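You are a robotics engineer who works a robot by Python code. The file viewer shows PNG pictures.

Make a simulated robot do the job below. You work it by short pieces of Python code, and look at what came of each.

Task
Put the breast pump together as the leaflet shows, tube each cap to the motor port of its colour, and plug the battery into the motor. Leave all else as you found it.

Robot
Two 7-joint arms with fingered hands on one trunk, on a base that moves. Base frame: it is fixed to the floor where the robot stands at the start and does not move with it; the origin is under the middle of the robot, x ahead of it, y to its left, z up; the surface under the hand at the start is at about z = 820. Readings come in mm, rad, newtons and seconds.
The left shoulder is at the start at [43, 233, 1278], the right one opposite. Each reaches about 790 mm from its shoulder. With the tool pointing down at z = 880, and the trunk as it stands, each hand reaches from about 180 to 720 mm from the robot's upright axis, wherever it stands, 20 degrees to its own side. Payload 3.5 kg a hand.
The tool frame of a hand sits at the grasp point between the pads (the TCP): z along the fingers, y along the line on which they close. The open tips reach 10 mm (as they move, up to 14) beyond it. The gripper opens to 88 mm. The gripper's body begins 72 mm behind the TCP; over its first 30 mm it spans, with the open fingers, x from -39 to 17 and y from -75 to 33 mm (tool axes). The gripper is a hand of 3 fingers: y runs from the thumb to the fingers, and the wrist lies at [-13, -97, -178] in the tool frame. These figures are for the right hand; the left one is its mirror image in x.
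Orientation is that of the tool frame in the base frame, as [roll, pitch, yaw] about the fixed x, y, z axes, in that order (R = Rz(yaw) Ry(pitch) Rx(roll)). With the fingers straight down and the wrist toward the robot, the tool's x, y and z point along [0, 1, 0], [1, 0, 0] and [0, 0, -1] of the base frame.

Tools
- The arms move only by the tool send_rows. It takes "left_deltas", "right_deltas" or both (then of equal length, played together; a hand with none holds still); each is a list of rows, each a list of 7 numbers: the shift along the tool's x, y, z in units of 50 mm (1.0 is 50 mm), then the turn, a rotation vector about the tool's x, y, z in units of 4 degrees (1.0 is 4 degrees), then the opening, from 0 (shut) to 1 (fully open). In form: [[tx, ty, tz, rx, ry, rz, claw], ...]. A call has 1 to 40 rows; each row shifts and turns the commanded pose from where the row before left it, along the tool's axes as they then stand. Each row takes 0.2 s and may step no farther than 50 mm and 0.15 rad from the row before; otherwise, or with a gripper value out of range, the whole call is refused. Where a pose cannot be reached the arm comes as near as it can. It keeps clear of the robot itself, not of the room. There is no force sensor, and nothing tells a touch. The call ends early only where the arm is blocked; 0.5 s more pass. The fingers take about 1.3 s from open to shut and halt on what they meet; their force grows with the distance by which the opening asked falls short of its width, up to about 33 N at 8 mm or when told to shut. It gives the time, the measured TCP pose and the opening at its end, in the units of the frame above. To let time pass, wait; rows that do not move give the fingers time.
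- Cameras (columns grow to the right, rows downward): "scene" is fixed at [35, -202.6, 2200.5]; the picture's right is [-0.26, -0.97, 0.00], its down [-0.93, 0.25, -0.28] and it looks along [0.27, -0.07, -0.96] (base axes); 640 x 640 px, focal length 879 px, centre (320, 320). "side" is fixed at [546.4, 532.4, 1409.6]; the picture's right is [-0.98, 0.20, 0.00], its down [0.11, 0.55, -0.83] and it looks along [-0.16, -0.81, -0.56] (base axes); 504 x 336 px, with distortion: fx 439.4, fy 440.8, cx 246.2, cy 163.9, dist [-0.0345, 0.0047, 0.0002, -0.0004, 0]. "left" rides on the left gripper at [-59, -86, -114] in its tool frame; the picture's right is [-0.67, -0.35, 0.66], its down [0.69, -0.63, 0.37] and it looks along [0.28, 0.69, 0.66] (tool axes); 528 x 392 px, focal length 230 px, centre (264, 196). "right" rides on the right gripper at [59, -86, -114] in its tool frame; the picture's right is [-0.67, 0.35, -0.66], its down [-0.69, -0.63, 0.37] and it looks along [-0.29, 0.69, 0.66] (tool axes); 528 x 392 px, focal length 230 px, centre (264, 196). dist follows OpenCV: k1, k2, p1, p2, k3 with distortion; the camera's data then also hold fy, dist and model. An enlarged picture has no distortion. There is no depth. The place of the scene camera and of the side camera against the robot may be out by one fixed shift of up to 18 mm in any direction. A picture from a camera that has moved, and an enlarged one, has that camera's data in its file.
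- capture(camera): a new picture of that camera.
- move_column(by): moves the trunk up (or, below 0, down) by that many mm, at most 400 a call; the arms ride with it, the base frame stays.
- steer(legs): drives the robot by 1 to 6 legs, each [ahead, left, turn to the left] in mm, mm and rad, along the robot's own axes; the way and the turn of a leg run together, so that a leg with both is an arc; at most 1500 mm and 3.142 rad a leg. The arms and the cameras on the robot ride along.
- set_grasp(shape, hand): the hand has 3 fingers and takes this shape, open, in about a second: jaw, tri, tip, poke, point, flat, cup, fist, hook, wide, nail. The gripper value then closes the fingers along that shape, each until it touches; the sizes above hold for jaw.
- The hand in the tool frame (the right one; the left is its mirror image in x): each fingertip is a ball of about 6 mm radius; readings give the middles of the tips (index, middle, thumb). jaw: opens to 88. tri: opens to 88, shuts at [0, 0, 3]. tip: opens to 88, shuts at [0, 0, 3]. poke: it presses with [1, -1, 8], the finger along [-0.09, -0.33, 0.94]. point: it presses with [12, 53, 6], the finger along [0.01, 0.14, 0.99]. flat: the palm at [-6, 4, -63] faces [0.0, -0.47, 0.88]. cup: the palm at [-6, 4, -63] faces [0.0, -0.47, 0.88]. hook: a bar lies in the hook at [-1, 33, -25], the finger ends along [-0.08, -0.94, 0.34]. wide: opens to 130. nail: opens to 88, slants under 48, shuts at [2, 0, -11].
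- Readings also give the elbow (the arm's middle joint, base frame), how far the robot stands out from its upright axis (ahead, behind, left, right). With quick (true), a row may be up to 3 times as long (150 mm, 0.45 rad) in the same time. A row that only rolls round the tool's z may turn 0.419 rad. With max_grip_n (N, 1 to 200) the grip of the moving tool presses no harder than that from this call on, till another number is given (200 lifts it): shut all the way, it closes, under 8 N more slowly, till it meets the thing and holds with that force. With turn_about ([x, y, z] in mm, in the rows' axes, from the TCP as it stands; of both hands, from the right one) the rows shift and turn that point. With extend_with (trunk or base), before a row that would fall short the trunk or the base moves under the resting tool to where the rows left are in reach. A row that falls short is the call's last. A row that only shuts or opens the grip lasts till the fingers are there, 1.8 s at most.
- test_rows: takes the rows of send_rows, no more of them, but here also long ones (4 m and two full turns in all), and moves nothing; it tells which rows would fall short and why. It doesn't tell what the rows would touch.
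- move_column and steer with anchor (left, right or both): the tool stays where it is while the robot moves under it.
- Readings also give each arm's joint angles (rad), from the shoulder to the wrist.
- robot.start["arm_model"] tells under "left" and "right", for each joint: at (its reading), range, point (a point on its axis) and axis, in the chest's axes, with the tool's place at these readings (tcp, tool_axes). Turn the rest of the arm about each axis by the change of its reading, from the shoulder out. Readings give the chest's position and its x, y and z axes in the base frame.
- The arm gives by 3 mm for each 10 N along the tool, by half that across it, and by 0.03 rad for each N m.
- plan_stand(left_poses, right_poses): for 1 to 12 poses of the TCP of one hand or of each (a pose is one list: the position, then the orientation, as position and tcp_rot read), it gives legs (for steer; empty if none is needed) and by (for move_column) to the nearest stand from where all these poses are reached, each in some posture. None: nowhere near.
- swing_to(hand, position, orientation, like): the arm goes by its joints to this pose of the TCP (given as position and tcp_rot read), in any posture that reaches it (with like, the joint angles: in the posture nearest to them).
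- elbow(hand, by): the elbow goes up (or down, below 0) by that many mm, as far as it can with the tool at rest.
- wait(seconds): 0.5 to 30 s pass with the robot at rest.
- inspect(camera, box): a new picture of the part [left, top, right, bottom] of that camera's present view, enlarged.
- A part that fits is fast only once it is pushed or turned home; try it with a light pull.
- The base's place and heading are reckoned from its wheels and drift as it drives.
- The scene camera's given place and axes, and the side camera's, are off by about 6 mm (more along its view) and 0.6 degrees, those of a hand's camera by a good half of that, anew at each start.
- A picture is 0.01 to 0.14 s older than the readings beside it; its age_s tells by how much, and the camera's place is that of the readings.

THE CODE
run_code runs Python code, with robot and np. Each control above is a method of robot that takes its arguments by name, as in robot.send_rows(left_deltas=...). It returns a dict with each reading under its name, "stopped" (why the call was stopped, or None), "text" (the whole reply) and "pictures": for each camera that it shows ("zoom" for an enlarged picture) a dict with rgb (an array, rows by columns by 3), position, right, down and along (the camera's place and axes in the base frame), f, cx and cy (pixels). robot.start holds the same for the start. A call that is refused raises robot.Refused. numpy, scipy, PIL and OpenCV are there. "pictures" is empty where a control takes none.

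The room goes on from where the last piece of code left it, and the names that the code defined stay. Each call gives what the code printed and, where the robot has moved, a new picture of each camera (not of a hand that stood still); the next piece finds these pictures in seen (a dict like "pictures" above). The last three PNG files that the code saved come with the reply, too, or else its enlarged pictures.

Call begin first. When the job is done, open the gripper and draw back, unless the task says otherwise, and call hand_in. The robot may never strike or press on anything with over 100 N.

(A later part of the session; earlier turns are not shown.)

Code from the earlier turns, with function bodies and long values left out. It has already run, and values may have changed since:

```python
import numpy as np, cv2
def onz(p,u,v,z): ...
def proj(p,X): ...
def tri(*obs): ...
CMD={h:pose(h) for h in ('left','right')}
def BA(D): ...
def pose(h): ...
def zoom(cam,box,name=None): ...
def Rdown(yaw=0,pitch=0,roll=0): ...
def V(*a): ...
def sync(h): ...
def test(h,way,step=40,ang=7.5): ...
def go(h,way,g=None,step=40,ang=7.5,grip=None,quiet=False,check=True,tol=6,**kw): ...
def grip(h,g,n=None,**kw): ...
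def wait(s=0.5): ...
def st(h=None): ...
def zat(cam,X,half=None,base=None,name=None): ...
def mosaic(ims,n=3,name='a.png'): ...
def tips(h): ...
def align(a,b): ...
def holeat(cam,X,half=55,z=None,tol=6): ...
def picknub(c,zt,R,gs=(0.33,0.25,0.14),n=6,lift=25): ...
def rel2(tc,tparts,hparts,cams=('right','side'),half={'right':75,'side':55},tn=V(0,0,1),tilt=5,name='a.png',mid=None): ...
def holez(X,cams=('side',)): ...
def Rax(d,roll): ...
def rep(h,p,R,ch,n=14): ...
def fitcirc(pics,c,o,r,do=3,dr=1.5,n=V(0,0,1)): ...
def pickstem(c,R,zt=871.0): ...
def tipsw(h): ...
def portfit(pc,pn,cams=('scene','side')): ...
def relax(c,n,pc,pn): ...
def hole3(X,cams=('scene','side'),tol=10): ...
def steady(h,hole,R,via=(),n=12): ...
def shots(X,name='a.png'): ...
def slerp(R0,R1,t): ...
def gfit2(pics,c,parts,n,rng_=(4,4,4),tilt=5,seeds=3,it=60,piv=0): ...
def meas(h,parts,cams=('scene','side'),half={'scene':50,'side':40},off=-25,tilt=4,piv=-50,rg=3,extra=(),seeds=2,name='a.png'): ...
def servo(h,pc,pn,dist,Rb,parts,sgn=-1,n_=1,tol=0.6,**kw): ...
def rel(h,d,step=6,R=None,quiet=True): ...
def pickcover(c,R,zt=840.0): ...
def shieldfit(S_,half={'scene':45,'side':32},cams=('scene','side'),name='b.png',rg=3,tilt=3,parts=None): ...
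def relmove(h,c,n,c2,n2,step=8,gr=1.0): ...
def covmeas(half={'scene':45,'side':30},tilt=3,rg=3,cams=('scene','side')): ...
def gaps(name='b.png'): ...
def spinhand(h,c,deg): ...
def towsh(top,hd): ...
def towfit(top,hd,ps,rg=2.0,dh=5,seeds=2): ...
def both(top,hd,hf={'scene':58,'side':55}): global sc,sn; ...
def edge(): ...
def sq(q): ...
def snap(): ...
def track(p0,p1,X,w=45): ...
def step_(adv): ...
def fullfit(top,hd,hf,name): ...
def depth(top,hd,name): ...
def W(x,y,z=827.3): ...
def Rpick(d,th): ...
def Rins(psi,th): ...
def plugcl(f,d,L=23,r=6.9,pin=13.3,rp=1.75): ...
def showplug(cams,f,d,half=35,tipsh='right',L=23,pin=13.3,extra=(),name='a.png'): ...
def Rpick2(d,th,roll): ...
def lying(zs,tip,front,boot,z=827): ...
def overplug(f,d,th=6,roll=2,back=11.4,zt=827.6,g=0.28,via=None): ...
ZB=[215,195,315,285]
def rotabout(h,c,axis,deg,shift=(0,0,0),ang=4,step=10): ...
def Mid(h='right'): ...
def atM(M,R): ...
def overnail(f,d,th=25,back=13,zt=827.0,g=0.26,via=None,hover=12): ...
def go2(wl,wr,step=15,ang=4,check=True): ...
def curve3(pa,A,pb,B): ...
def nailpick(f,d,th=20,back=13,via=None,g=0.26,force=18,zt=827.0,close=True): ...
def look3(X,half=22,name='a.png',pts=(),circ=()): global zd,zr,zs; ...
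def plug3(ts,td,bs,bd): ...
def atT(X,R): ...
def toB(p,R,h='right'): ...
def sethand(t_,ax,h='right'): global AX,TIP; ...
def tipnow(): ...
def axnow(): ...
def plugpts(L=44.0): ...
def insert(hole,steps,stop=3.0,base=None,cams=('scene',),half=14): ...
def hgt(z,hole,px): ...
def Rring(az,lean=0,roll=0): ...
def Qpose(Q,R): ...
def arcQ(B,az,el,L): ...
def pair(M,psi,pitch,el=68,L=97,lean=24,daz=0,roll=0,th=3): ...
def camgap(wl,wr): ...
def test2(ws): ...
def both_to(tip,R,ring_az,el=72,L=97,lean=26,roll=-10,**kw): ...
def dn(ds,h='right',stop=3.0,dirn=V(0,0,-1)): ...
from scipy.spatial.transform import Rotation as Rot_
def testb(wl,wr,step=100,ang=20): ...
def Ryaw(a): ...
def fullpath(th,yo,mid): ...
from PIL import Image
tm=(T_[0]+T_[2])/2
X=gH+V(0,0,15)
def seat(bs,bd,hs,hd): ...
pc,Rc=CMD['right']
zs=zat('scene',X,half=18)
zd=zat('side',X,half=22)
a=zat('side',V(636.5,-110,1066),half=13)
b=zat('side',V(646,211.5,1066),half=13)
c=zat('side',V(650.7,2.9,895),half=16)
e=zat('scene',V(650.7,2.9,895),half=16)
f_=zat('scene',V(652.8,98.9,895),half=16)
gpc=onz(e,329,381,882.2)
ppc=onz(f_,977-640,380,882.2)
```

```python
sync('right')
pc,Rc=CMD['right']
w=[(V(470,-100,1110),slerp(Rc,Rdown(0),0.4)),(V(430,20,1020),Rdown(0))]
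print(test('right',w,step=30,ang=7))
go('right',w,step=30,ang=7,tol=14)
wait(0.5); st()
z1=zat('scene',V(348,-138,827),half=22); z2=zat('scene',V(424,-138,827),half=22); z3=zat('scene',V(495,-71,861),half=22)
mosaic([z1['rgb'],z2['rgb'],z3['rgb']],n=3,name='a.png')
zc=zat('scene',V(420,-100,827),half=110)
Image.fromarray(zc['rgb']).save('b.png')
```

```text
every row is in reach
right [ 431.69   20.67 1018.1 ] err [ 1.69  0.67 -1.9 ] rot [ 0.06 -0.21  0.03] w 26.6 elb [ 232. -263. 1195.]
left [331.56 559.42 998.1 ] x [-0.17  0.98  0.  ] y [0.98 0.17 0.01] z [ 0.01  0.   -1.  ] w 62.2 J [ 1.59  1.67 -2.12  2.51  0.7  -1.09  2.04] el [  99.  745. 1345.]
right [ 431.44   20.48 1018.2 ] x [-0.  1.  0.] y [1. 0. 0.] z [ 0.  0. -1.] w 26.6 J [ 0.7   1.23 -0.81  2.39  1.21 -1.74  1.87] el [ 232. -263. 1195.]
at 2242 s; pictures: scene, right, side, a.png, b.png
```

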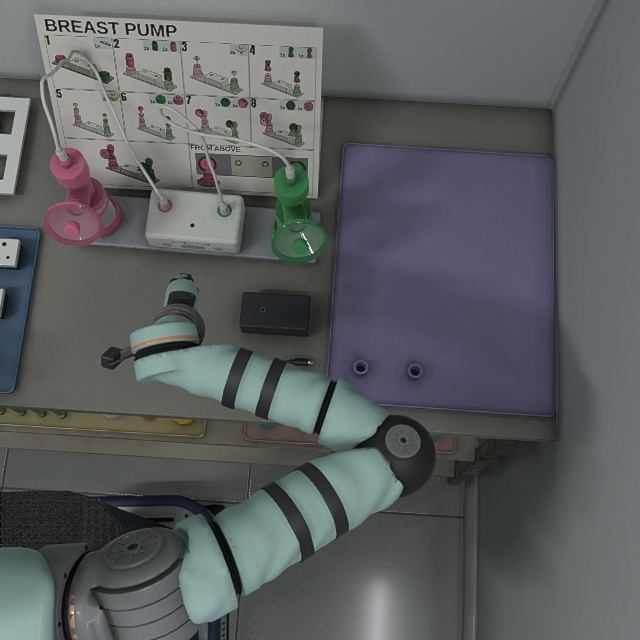

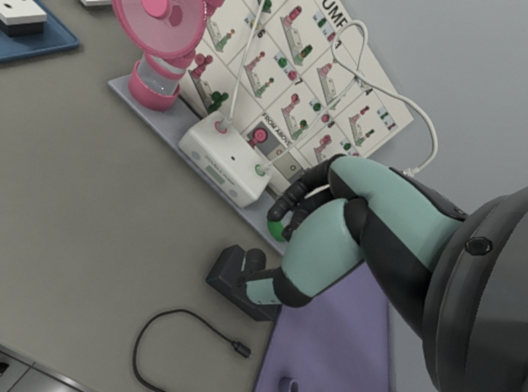

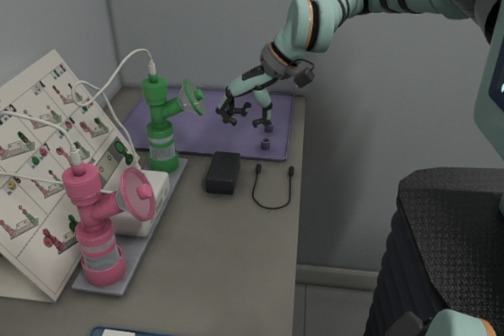

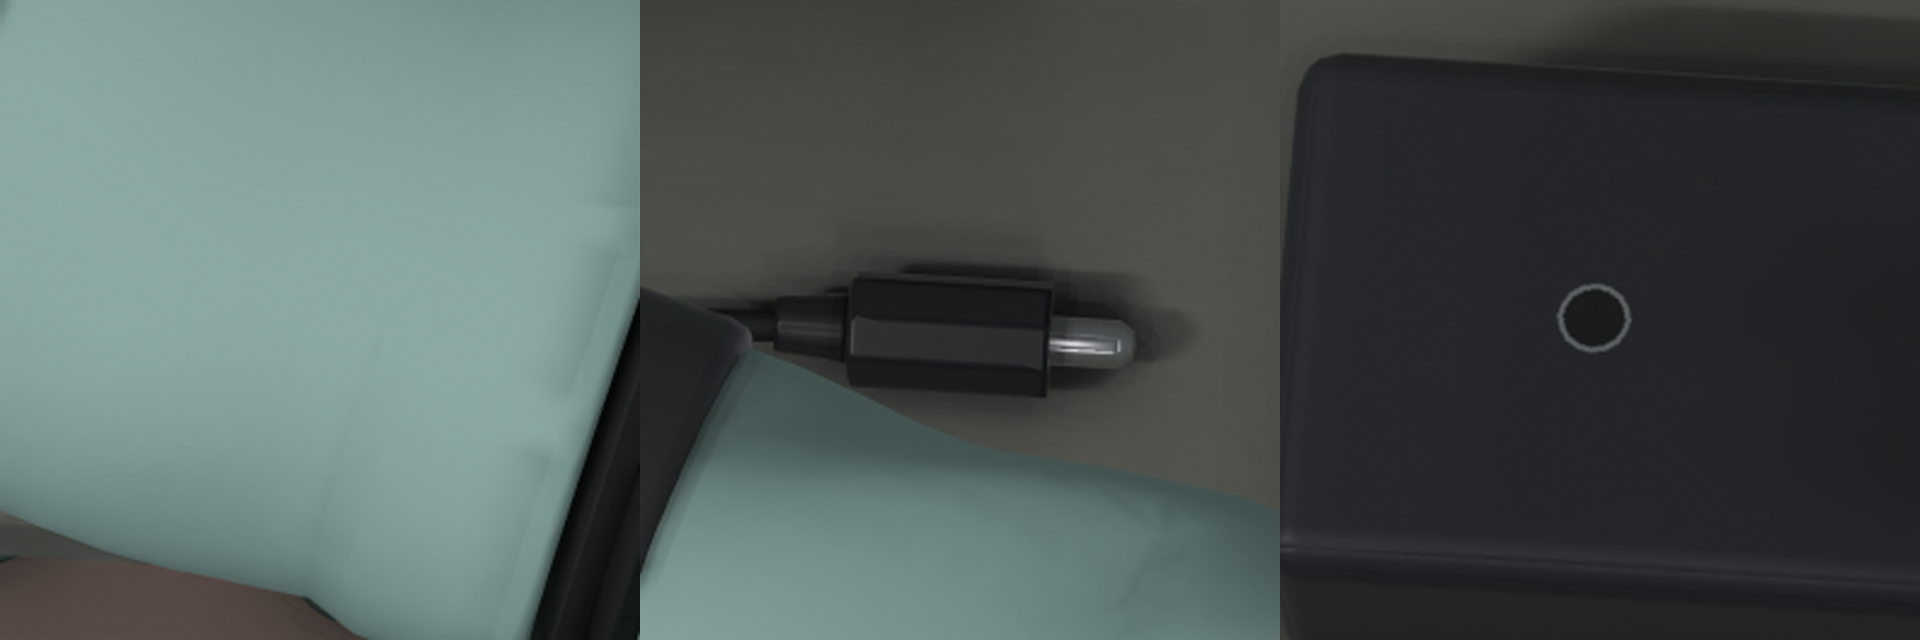

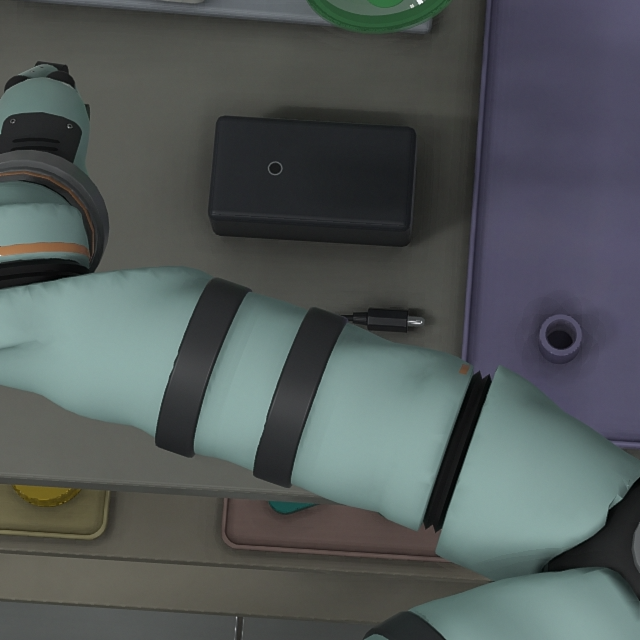

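```python
bj=onz(z3,1594-1280,318,861.2); print(bj)
f2,d2=lying(z2,(1136-640,346),(1050-640,342),(777-640,324))
f=V(347.9,-148,827); d=V(0,-1,0)
for th in (12,20):
    Rp=Rpick(d,th); M=f-d*14
    for psi in (40,60):
        Rb=Rins(psi,12)
        w=[(V(370,-100,940),Rp),(M+V(0,0,40),Rp),(M+V(0,0,-12),Rp),(V(370,-125,860),slerp(Rp,Rb,0.3)),(V(430,-100,900),slerp(Rp,Rb,0.7)),(bj+V(0,0,45)-Rb@tm,Rb),(bj+V(0,0,14)-Rb@tm,Rb)]
        print(th,psi,test('right',w,step=30,ang=8)[:200])
```

```text
[494.84 -70.68 861.2 ]
f [ 423.   -147.46  827.  ] d [ 0. -1.  0.] len 39.30985209620329 pin 9.404009201975171
12 40 every row is in reach
12 60 every row is in reach
20 40 every row is in reach
20 60 every row is in reach
at 2242 s; pictures: scene, side
```

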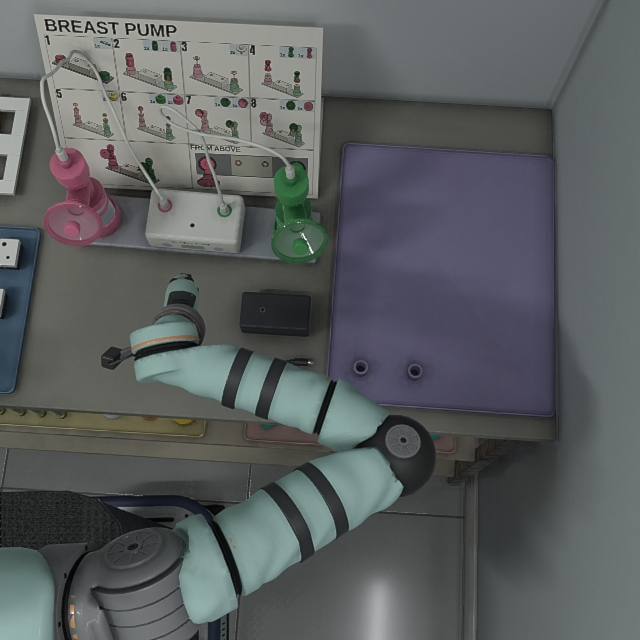

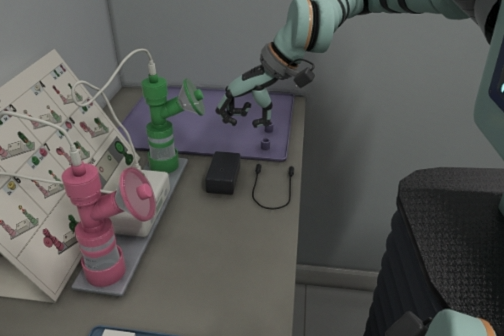

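```python
Rp=Rpick(d,15); M=f-d*14
go('right',[(V(370,-100,940),Rp),(M+V(0,0,40),Rp)],step=30,ang=7,g=0.26,tol=12)
zr=zat('right',f-d*10,half=30); zd=zat('side',f-d*10,half=25); zs=zat('scene',f-d*10,half=25)
for z in (zd,zr,zs): print([np.round(proj(z,x),0) for x in (f+d*9.4,f,f-d*22,f-d*30)])
st()
```

```text
right [ 350.15 -133.64  866.  ] err [ 2.25  0.36 -1.  ] rot [0.22 0.14 0.16] w 22.4 elb [ 128. -307. 1198.]
[array([253., 131.]), array([252., 146.]), array([248., 183.]), array([247., 197.])]
[array([352., 298.]), array([310., 249.]), array([205., 125.]), array([164.,  77.])]
[array([475., 326.]), array([398., 321.]), array([219., 309.]), array([154., 304.])]
left [331.69 559.04 998.  ] x [-0.18  0.98  0.  ] y [0.98 0.18 0.  ] z [ 0.  0. -1.] w 62.2 J [ 1.59  1.67 -2.12  2.5   0.71 -1.09  2.04] el [ 102.  745. 1347.]
right [ 350.15 -133.64  866.  ] x [-0.    0.97 -0.26] y [ 1.  0. -0.] z [-0.   -0.26 -0.97] w 22.4 J [ 0.18  1.44 -0.99  2.27  0.42 -1.3   1.77] el [ 128. -307. 1198.]
at 2245 s; pictures: scene, right, side, 4917_zoom.png, 4919_zoom.png, 4921_zoom.png
```

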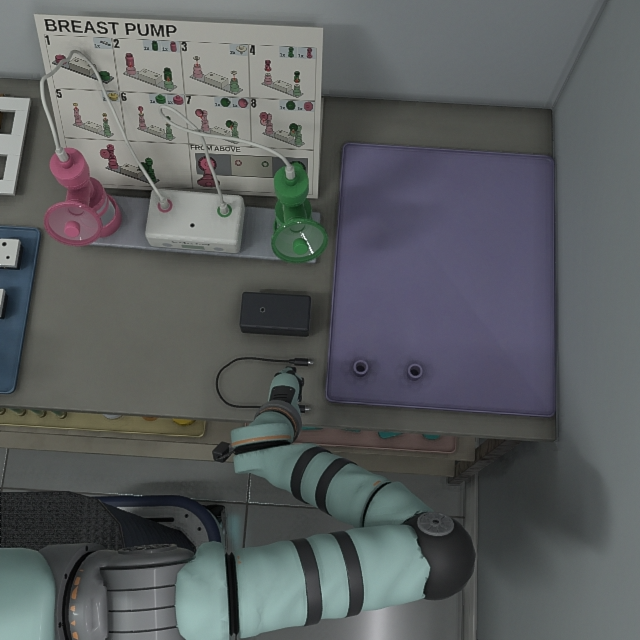

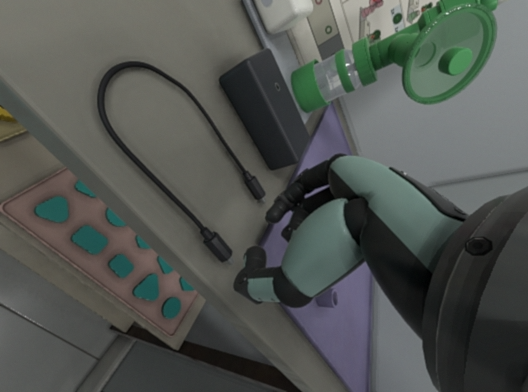

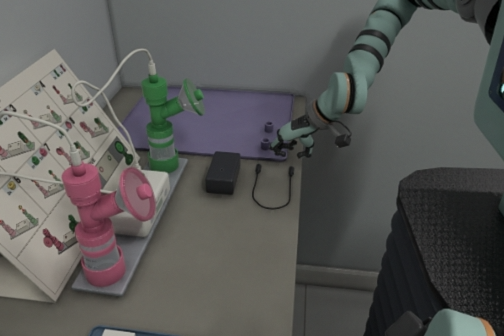

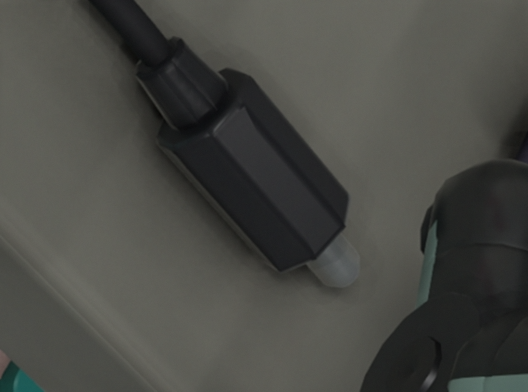

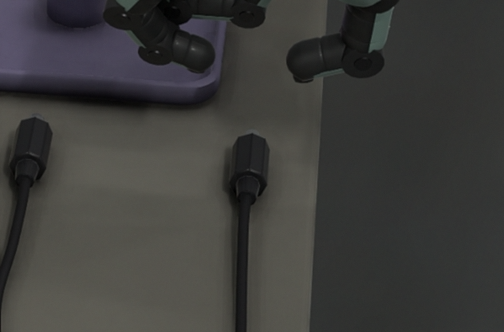

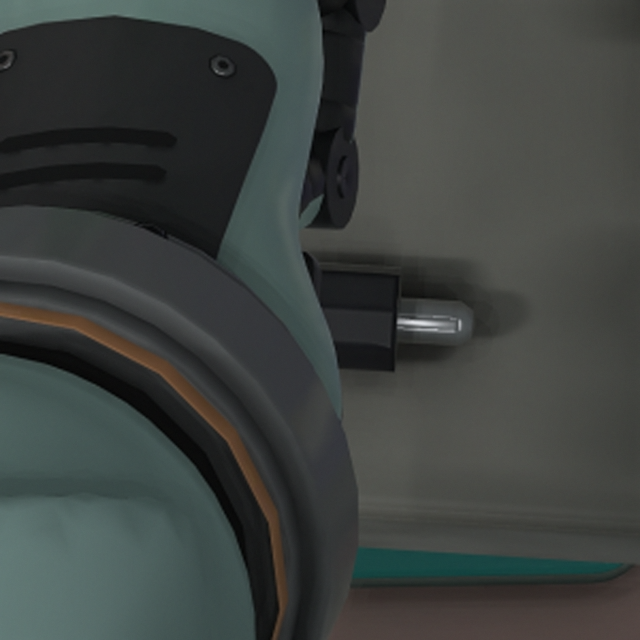

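```python
f=V(348.0,-147.8,827)
nailpick(f,d,th=15,back=14,via=[],force=17)
T_=tips('right'); tm=(T_[0]+T_[2])/2
st()
```

```text
fine right [ 349.3  -138.41  829.7 ] err [0.3  0.17 0.81] rot [ 0.22 -0.31 -0.18] elb [ 121. -299. 1171.]
meas [ 350.56 -138.38  819.1 ] lag -0.6 side [1.26 0.03 0.  ] rot [0. 0. 0.] w 22.4 tipz [ -9.4 -40.3 -11. ]
meas [ 349.94 -138.71  817.5 ] lag -0.7 side [ 0.64 -0.3   0.  ] rot [0. 0. 0.] w 22.4 tipz [ -9.4 -40.3 -11. ]
meas [ 348.75 -138.07  816.5 ] lag -0.5 side [-0.54  0.34  0.  ] rot [-0.06 -0.06  0.01] w 22.2 tipz [ -9.4 -40.3 -11. ]
meas [ 348.82 -137.94  816.2 ] lag 0.4 side [-0.48  0.46  0.  ] rot [-0.06 -0.17  0.04] w 23.2 tipz [-10.1 -40.3 -11. ]
meas [ 350.27 -137.85  816.5 ] lag 1.9 side [0.97 0.56 0.  ] rot [ 0.06 -0.22  0.06] w 23.8 tipz [-11.1 -40.3 -11.3]
meas [ 350.17 -137.88  816.2 ] lag 2.6 side [0.87 0.52 0.  ] rot [ 0.06 -0.33 -0.03] w 23.9 tipz [-11.1 -40.3 -11.3]
tips [array([ 367.6, -133.3,  827.3]), array([ 346.2, -136.2,  858.1]), array([ 332.6, -132.4,  827.6])] M err [ 1.3  1.  -0.1]
right [ 351.02 -137.58  816.7 ] err [1.72 0.83 1.8 ] rot [ 0.06 -0.22  0.06] w 15.5 elb [ 124. -297. 1162.]
10.3 [  2.8  10.5 -11.4  -8.2  -3.  -46.2   2.2 -13.2 -12. ]
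right [ 349.66 -139.13  822.3 ] err [ 0.36 -0.72 -1.6 ] rot [-0.06  0.   -0.06] w 8.8 elb [ 125. -299. 1169.]
12 8.8 [  2.9   9.  -10.2  -7.8  -1.9 -47.7   1.9 -12.  -12.8]
right [ 349.66 -139.13  822.3 ] err [ 0.36 -0.72 -1.6 ] rot [-0.06  0.   -0.06] w 8.2 elb [ 125. -299. 1169.]
17 8.2 [  2.9   9.  -10.2  -7.6  -2.6 -48.3   1.9 -12.  -12.8]
left [331.75 559.17 998.  ] x [-0.17  0.98  0.  ] y [0.98 0.17 0.01] z [ 0.01  0.   -1.  ] w 62.2 J [ 1.59  1.67 -2.12  2.5   0.7  -1.09  2.04] el [ 100.  743. 1346.]
right [ 349.66 -139.13  822.3 ] x [ 0.01  0.97 -0.26] y [ 1.   -0.    0.01] z [ 0.   -0.26 -0.97] w 8.2 J [ 0.16  1.34 -1.03  2.13  0.3  -1.23  1.78] el [ 125. -299. 1169.]
at 2256 s; pictures: scene, right, side, b.png
```

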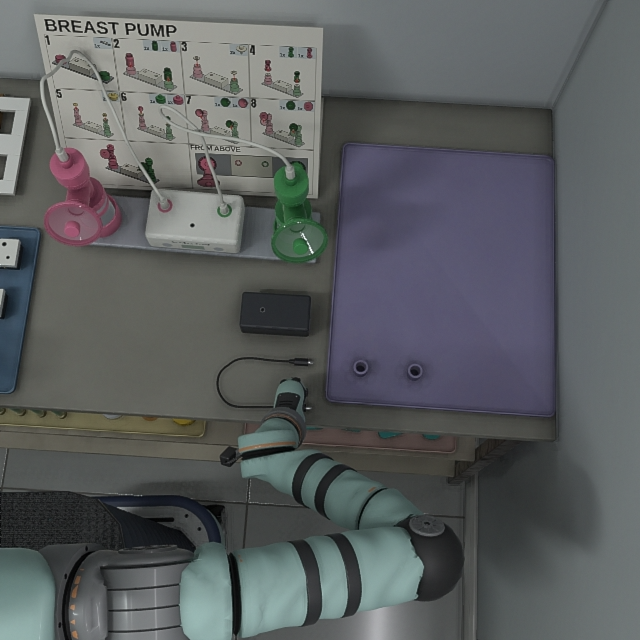

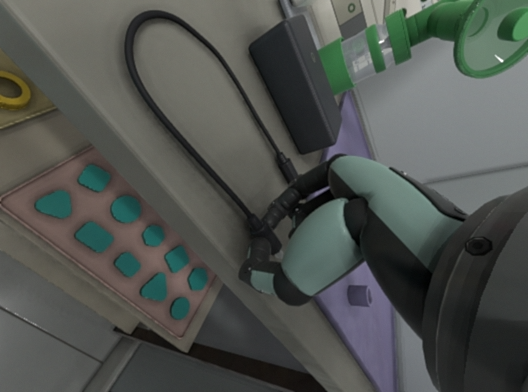

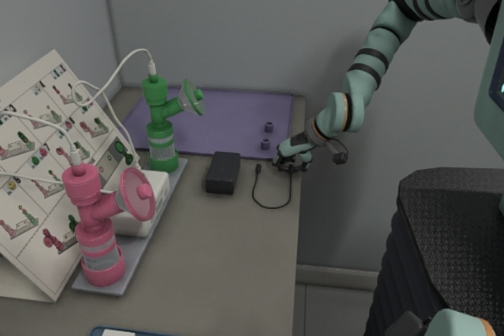

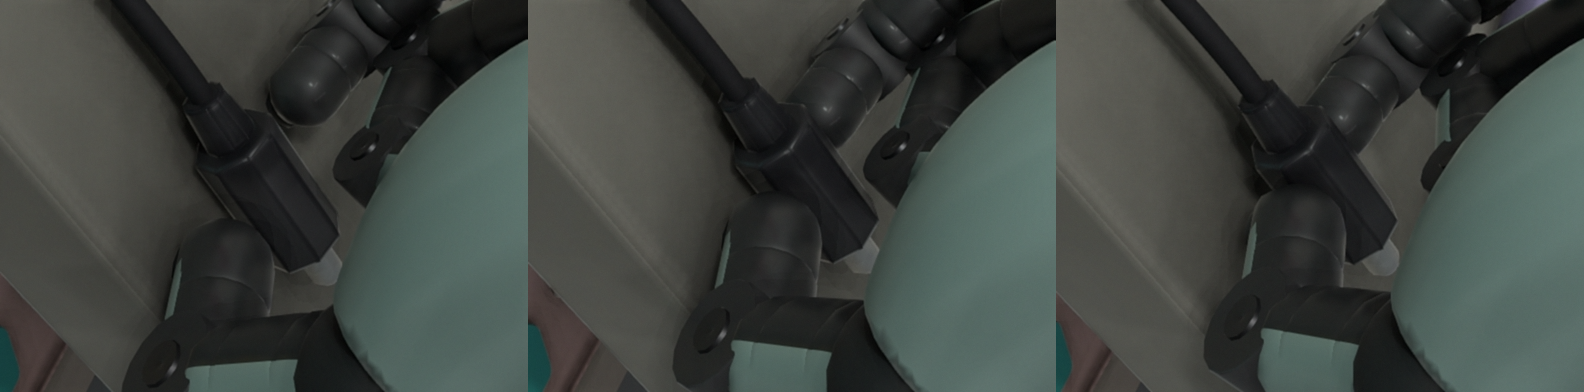

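```python
sync('right')
p0,Ra=CMD['right']; M0=p0+Ra@tm
Rb=Rins(45,15)
Ms=[V(358,-128,852),V(380,-118,875),V(410,-105,895),V(440,-92,908),V(465,-82,912)]
way=[atM(M_,slerp(Ra,Rb,s)) for M_,s in zip(Ms,(0.12,0.35,0.6,0.85,1.0))]
print(test('right',way,step=12,ang=4)[:200])
go('right',way,step=10,ang=3.5,tol=12)
z1=zoom('right',ZB)
st(); print(tips('right'))
X=Ms[-1]+V(0,0,-5)
zs=zat('scene',X,half=24); zd=zat('side',X,half=28)
```

```text
every row is in reach
right [473.37 -74.56 905.9 ] err [-0.11  1.09 -0.81] rot [-0.16 -0.16 -0.07] w 7.4 elb [   1. -179. 1006.]
left [331.46 559.39 998.  ] x [-0.18  0.98  0.  ] y [0.98 0.18 0.01] z [ 0.01  0.   -1.  ] w 62.2 J [ 1.59  1.67 -2.12  2.5   0.7  -1.09  2.04] el [ 100.  742. 1348.]
right [473.37 -74.56 905.9 ] x [0.18 0.19 0.97] y [ 0.71 -0.71  0.  ] z [ 0.68  0.68 -0.26] w 7.4 J [-0.27  0.56 -0.11  1.81 -0.52 -0.14  2.53] el [   1. -179. 1006.]
[[  3.2   7.6 -11.5]
 [ -7.6  -2.6 -48.3]
 [  2.7 -13.1 -11.3]]
at 2263 s; pictures: scene, right, side, 4950_zoom.png, 4952_zoom.png, 4954_zoom.png
```

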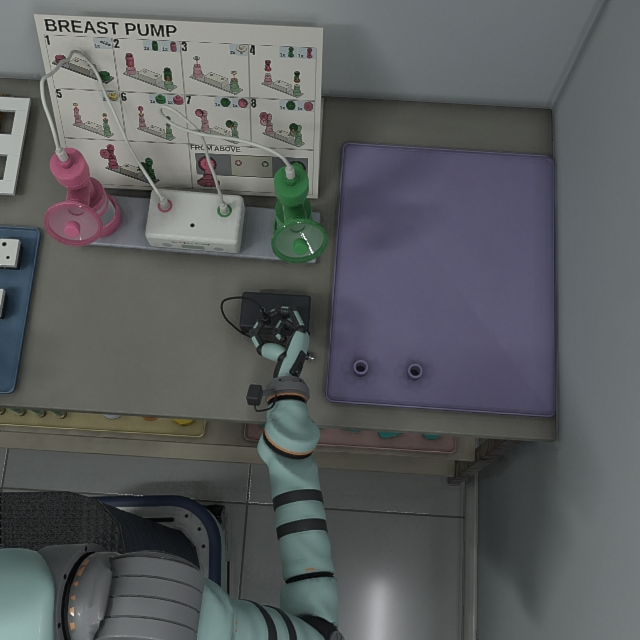

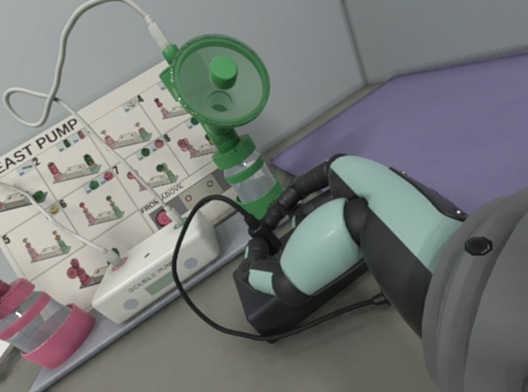

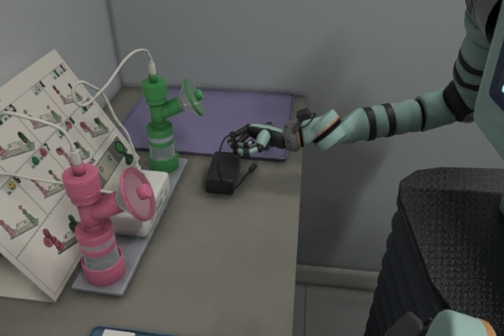

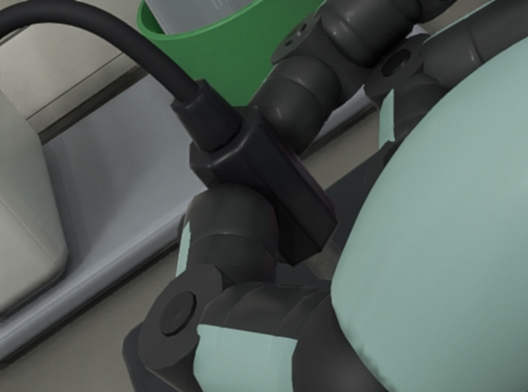

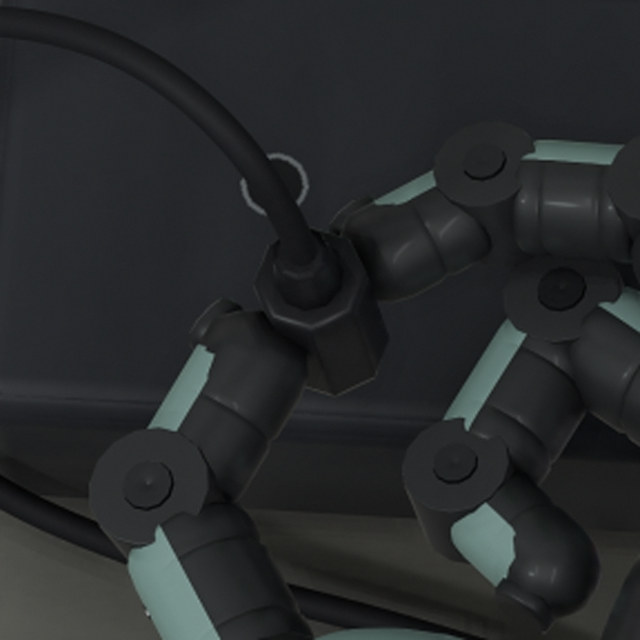

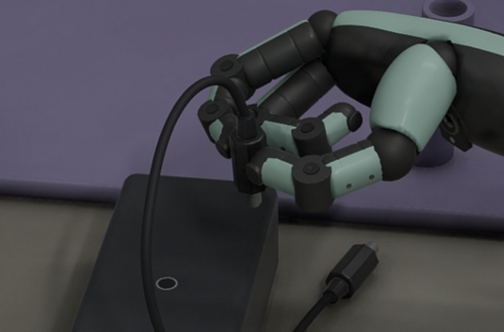

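```python
def gam(z,g=0.5): return (255*(np.asarray(z['rgb'] if isinstance(z,dict) else z)/255.)**g).astype(np.uint8)
def bright(z,lo=5,hi=110): 
    a=np.asarray(z['rgb'] if isinstance(z,dict) else z).astype(float)
    return (255*np.clip((a-lo)/(hi-lo),0,1)**0.8).astype(np.uint8)
zs=zat('scene',X,half=14); zd=zat('side',X,half=16)
Image.fromarray(bright(zs)).save('a.png'); Image.fromarray(bright(zd)).save('b.png')
```

```text
at 2263 s; pictures: a.png, b.png
```

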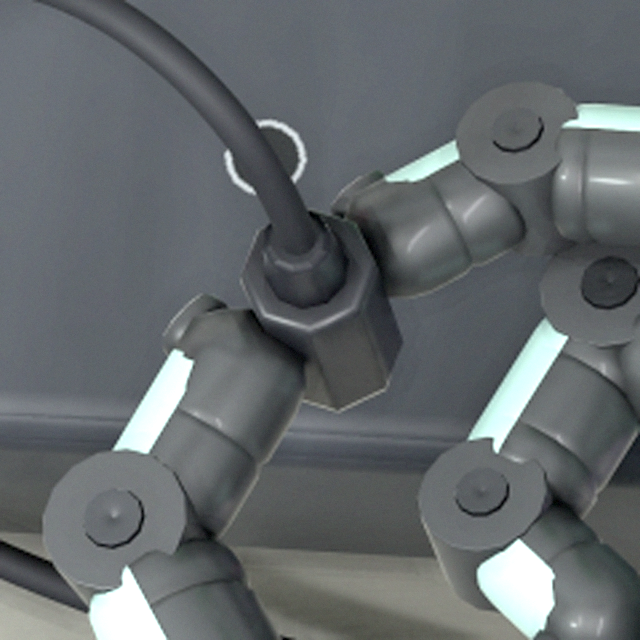

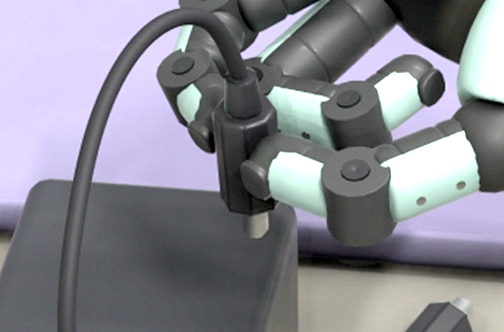

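```python
def body3(ts,td,bs,bd,PIN=9.4):
    tp=tri((zs,*ts),(zd,*td)); bo=tri((zs,*bs),(zd,*bd))
    a=bo[0]-tp[0]; L=np.linalg.norm(a); a/=L
    pr,Rr=pose('right'); at=Rr.T@a
    print('top',tp,'bottom',bo,'L %.1f'%L,'axis',a,'tilt %.1f'%np.degrees(np.arccos(-a[2])),'theta %.1f'%np.degrees(np.arctan2(at[2],-at[0])),'ay %.2f'%at[1],'tip tool',Rr.T@(bo[0]+a*PIN-pr))
    return bo[0]+a*PIN,a
tip_,ax=body3((309,270),(245,115),(338,349),(252,199))
print(proj(zd,tip_-ax*2.7), onz(zs,266,157,861.2))
sethand(tip_,ax)
pr,Rr=pose('right'); sync('right')
Rn=align(ax,V(0,0,-1))@Rr; print(Rn)
pe=atT(bj+V(0,0,-9.4),Rn)
print([np.round(pe[0]+Rn@V(*q)) for q in ((-15,15,-28),(-21,30,-60),(-24,20,-80),(-49,-65,-140),(-57,-97,-178))])
```

```text
top (array([466.28, -80.84, 919.49]), array([0.24, 0.24])) bottom (array([465.11, -82.49, 898.45]), array([0.06, 0.06])) L 21.1 axis [-0.06 -0.08 -1.  ] tilt 5.5 theta 9.6 ay 0.01 tip tool [-19.42  -0.12  -7.57]
[254.89 225.37] [494.92 -70.73 861.2 ]
[[ 0.13  0.71  0.7 ]
 [ 0.11 -0.71  0.7 ]
 [ 0.99 -0.01 -0.17]]
[array([492., -96., 860.]), array([ 479., -130.,  859.]), array([ 458., -137.,  860.]), array([ 353., -122.,  846.]), array([ 303., -126.,  845.])]
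at 2263 s; pictures: none, as the robot has not moved
```

```python
bj=V(494.9,-70.7,861.2)
Rn=slerp(Rr,Rn,0.7)
w=[atT(bj+V(0,0,14),Rn),atT(bj+V(0,0,4),Rn)]
go('right',w,step=6,ang=2,tol=12)
print(tipnow(),axnow()); print(tips('right'))
X=bj+V(0,0,16)
zs=zat('scene',X,half=14); zd=zat('side',X,half=16)
Image.fromarray(bright(zs)).save('a.png'); Image.fromarray(bright(zd)).save('b.png')
```

```text
right [502.58 -63.3  884.1 ] err [-0.46  0.76  0.56] rot [-0.17  0.17  0.1 ] w 7.5 elb [  29. -143.  984.]
[494.9 -70.7 865.2] [-0.01 -0.03 -1.  ]
[[  3.2   7.6 -11.5]
 [ -7.6  -2.6 -48.3]
 [  2.3 -11.6 -11.5]]
at 2265 s; pictures: scene, right, side, a.png, b.png
```

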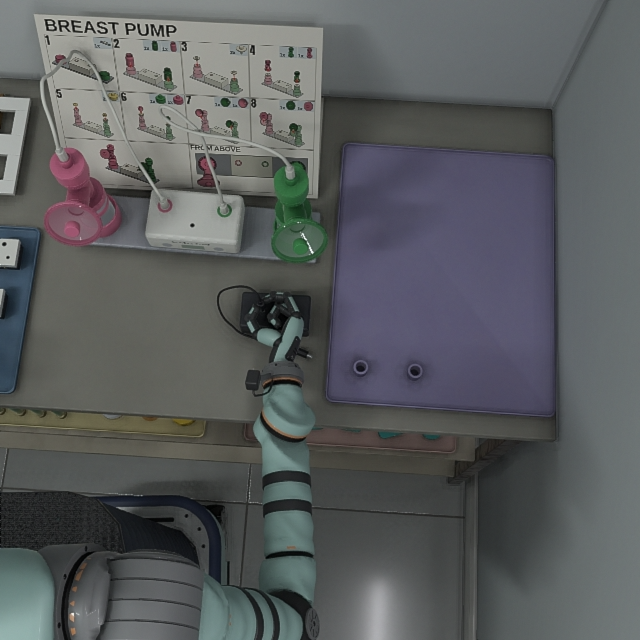

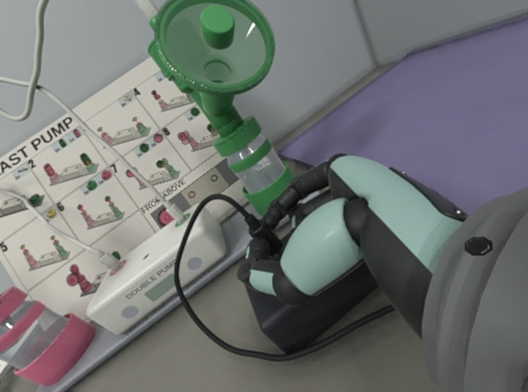

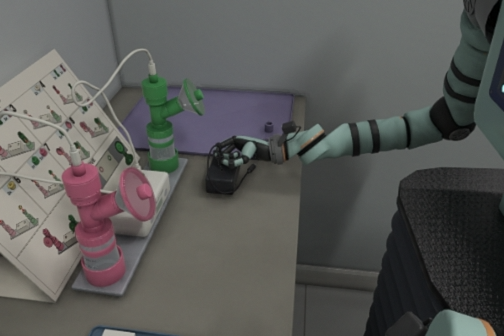

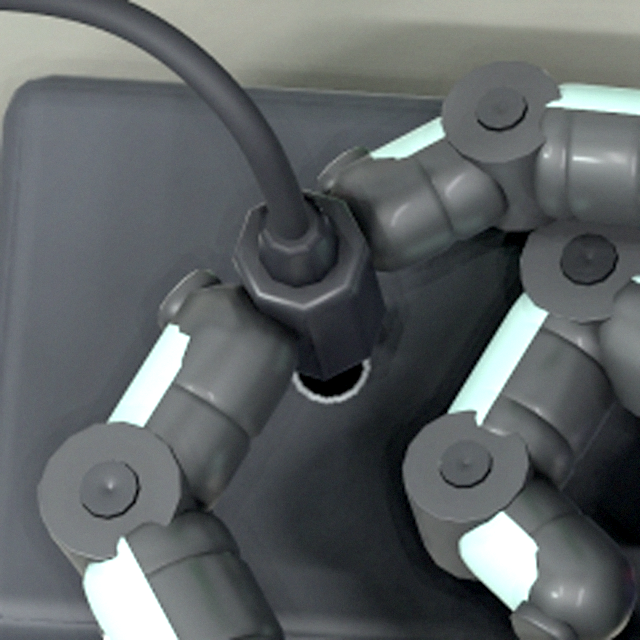

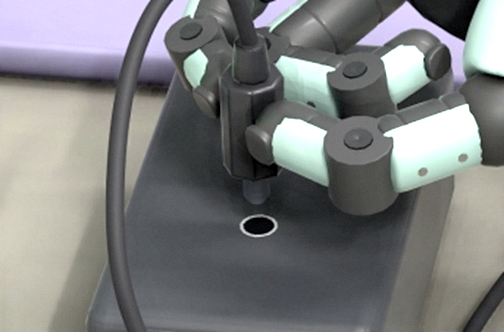

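```python
tip_,ax=body3((301,250),(250,83),(320,319),(254,167))
hh=tri((zs,329,366),(zd,258,225)); print(hh,tip_)
dv=(hh[0]-tip_)*V(1,1,0); gap=tip_[2]-hh[0][2]; print(dv,gap)
pc,Rc=CMD['right']
go('right',[(pc+dv,Rc)],step=2,tol=12)
B0=(CMD['right'][0].copy(),CMD['right'][1].copy()); P0=pose('right')[0].copy()
dn([gap,gap+3,gap+5.5],stop=3)
zs=zat('scene',X,half=14); zd=zat('side',X,half=16)
Image.fromarray(bright(zs)).save('a.png'); Image.fromarray(bright(zd)).save('b.png')
```

```text
top (array([495.44, -70.09, 896.76]), array([0.07, 0.07])) bottom (array([495.21, -70.65, 875.91]), array([0.12, 0.12])) L 20.9 axis [-0.01 -0.03 -1.  ] tilt 1.7 theta 9.9 ay 0.02 tip tool [-19.35   0.22  -6.96]
(array([494.84, -70.67, 861.52]), array([0.12, 0.12])) [495.11 -70.9  866.51]
[-0.27  0.23 -0.  ] 4.991757237640741
right [501.73 -63.29 884.9 ] err [-1.04  0.55  1.36] rot [-0.24  0.26  0.1 ] w 7.5 elb [  29. -143.  984.]
cmd 5.0 got 4.4 lag 0.6 lat [ 2.54 -0.26  0.  ]
cmd 8.0 got 7.9 lag 0.1 lat [ 1.03 -0.8   0.  ]
cmd 10.5 got 9.0 lag 1.5 lat [1.57 0.35 0.  ]
at 2267 s; pictures: scene, right, side, a.png, b.png
```

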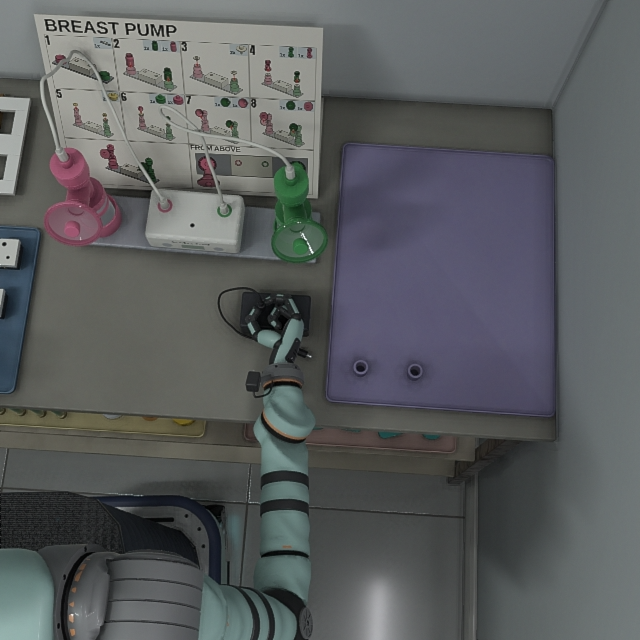

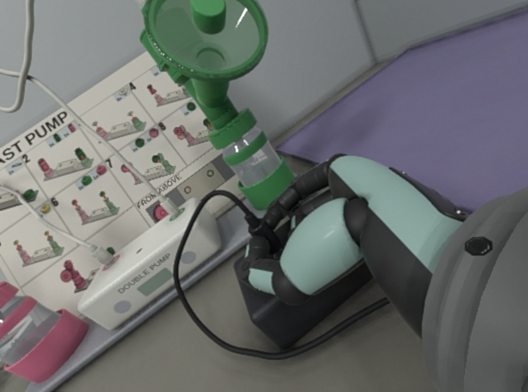

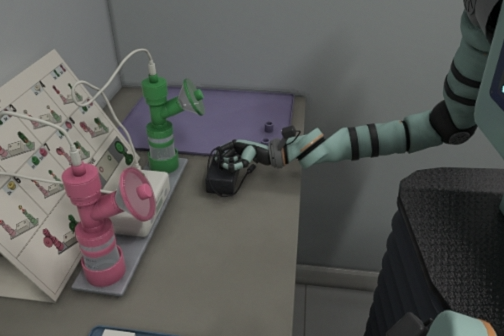

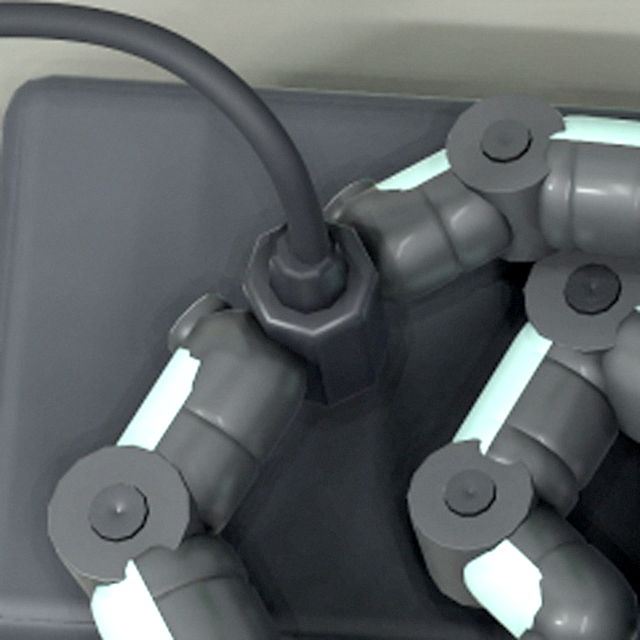

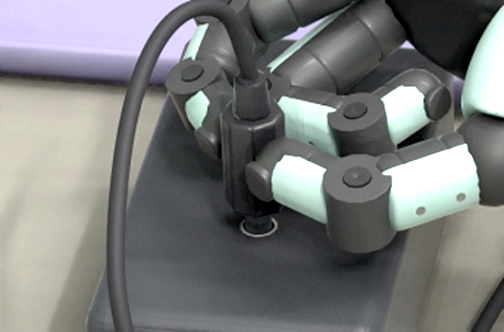

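```python
dn([gap+8],stop=5)
pc,Rc=CMD['right']
Mc=pc+Rc@tm
Rn=Rot_.from_rotvec(np.radians(-9)*Rc[:,1]).as_matrix()@Rc
go('right',[(Mc-Rn@tm,Rn)],step=2,ang=2,tol=12)
za=zat('side',X,half=16)
B0=(CMD['right'][0].copy(),CMD['right'][1].copy()); P0=pose('right')[0].copy()
print(P0,B0[0])
dn([2.5,5,7.5],stop=5.5)
zs=zat('scene',X,half=14); zd=zat('side',X,half=16)
Image.fromarray(bright(zs)).save('a.png'); mosaic([bright(za),bright(zd)],n=2,name='b.png')
print(tips('right'))
```

```text
cmd 13.0 got 12.3 lag 0.7 lat [ 1.59 -0.28  0.  ]
right [502.89 -62.98 871.1 ] err [0.73 1.45 2.19] rot [-0.15 -0.13 -0.07] w 7.7 elb [  42. -178. 1002.]
[502.89 -62.98 871.1 ] [502.16 -64.43 868.91]
cmd 2.5 got 0.5 lag 2.0 lat [ 0.48 -0.46  0.  ]
cmd 5.0 got 2.8 lag 2.2 lat [-0.45 -1.43  0.  ]
cmd 7.5 got 5.1 lag 2.4 lat [-0.65 -0.55  0.  ]
[[  3.2   7.6 -11.5]
 [ -7.6  -2.6 -48.3]
 [  3.  -11.1 -12.1]]
at 2271 s; pictures: scene, right, side, a.png, b.png
```

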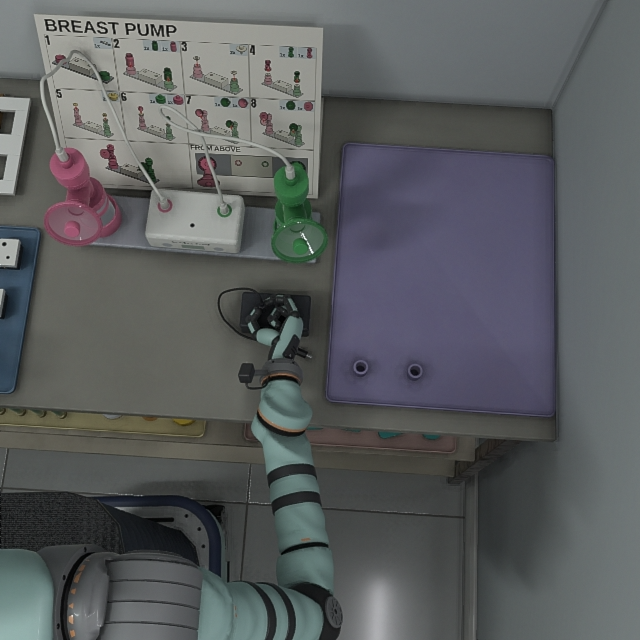

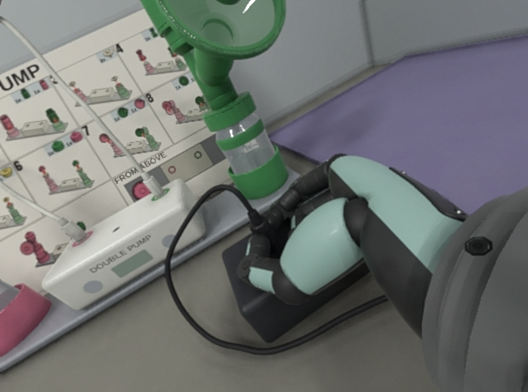

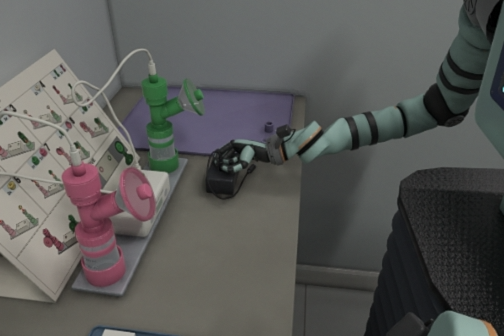

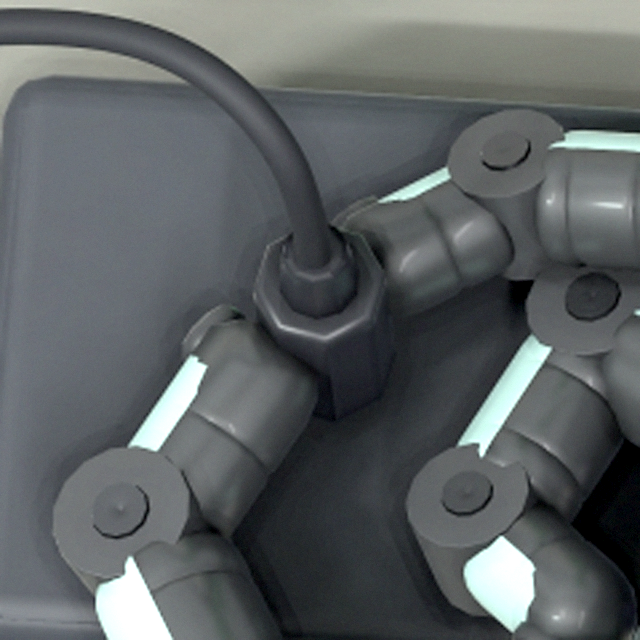

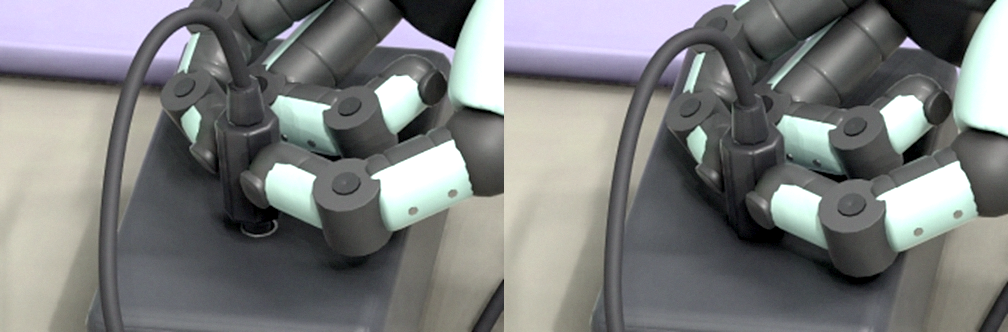

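```python
print(tri((zs,321,287),(zd,251,142)))
dn([10],stop=7)
za=zat('side',X,half=16)
dn([6,2.5,0],stop=7)
zb=zat('side',X,half=16)
dn([3.5],stop=7)
grip('right',0.3)
pc,Rc=CMD['right']
go('right',[(pc-Rc[:,2]*25+V(0,0,8),Rc),(pc-Rc[:,2]*60+V(0,0,40),Rc)],step=12,tol=14)
wait(0.5)
zs=zat('scene',X,half=14); zd=zat('side',X,half=16)
Image.fromarray(bright(zs)).save('a.png'); mosaic([bright(za),bright(zb),bright(zd)],n=3,name='b.png')
```

```text
(array([496.15, -71.01, 881.89]), array([0.34, 0.34]))
cmd 10.0 got 5.5 lag 4.5 lat [-1.04 -0.37  0.  ]
cmd 6.0 got 4.9 lag 1.1 lat [-0.81 -0.4   0.  ]
cmd 2.5 got 3.5 lag -1.0 lat [-1.26 -0.34  0.  ]
cmd 0.0 got 2.3 lag -2.3 lat [ 0.44 -1.54  0.  ]
cmd 3.5 got 3.7 lag -0.2 lat [-0.06 -1.61  0.  ]
right [501.94 -64.17 868.3 ] err [-0.23  0.26  2.89] rot [-0.18 -0.08 -0.07] w 27.2 elb [  40. -173. 1000.]
right [ 460.71 -105.18  926.7 ] err [-1.7  -0.87  0.58] rot [-0.13  0.04 -0.03] w 27.2 elb [   2. -233. 1050.]
at 2278 s; pictures: scene, right, side, a.png, b.png
```

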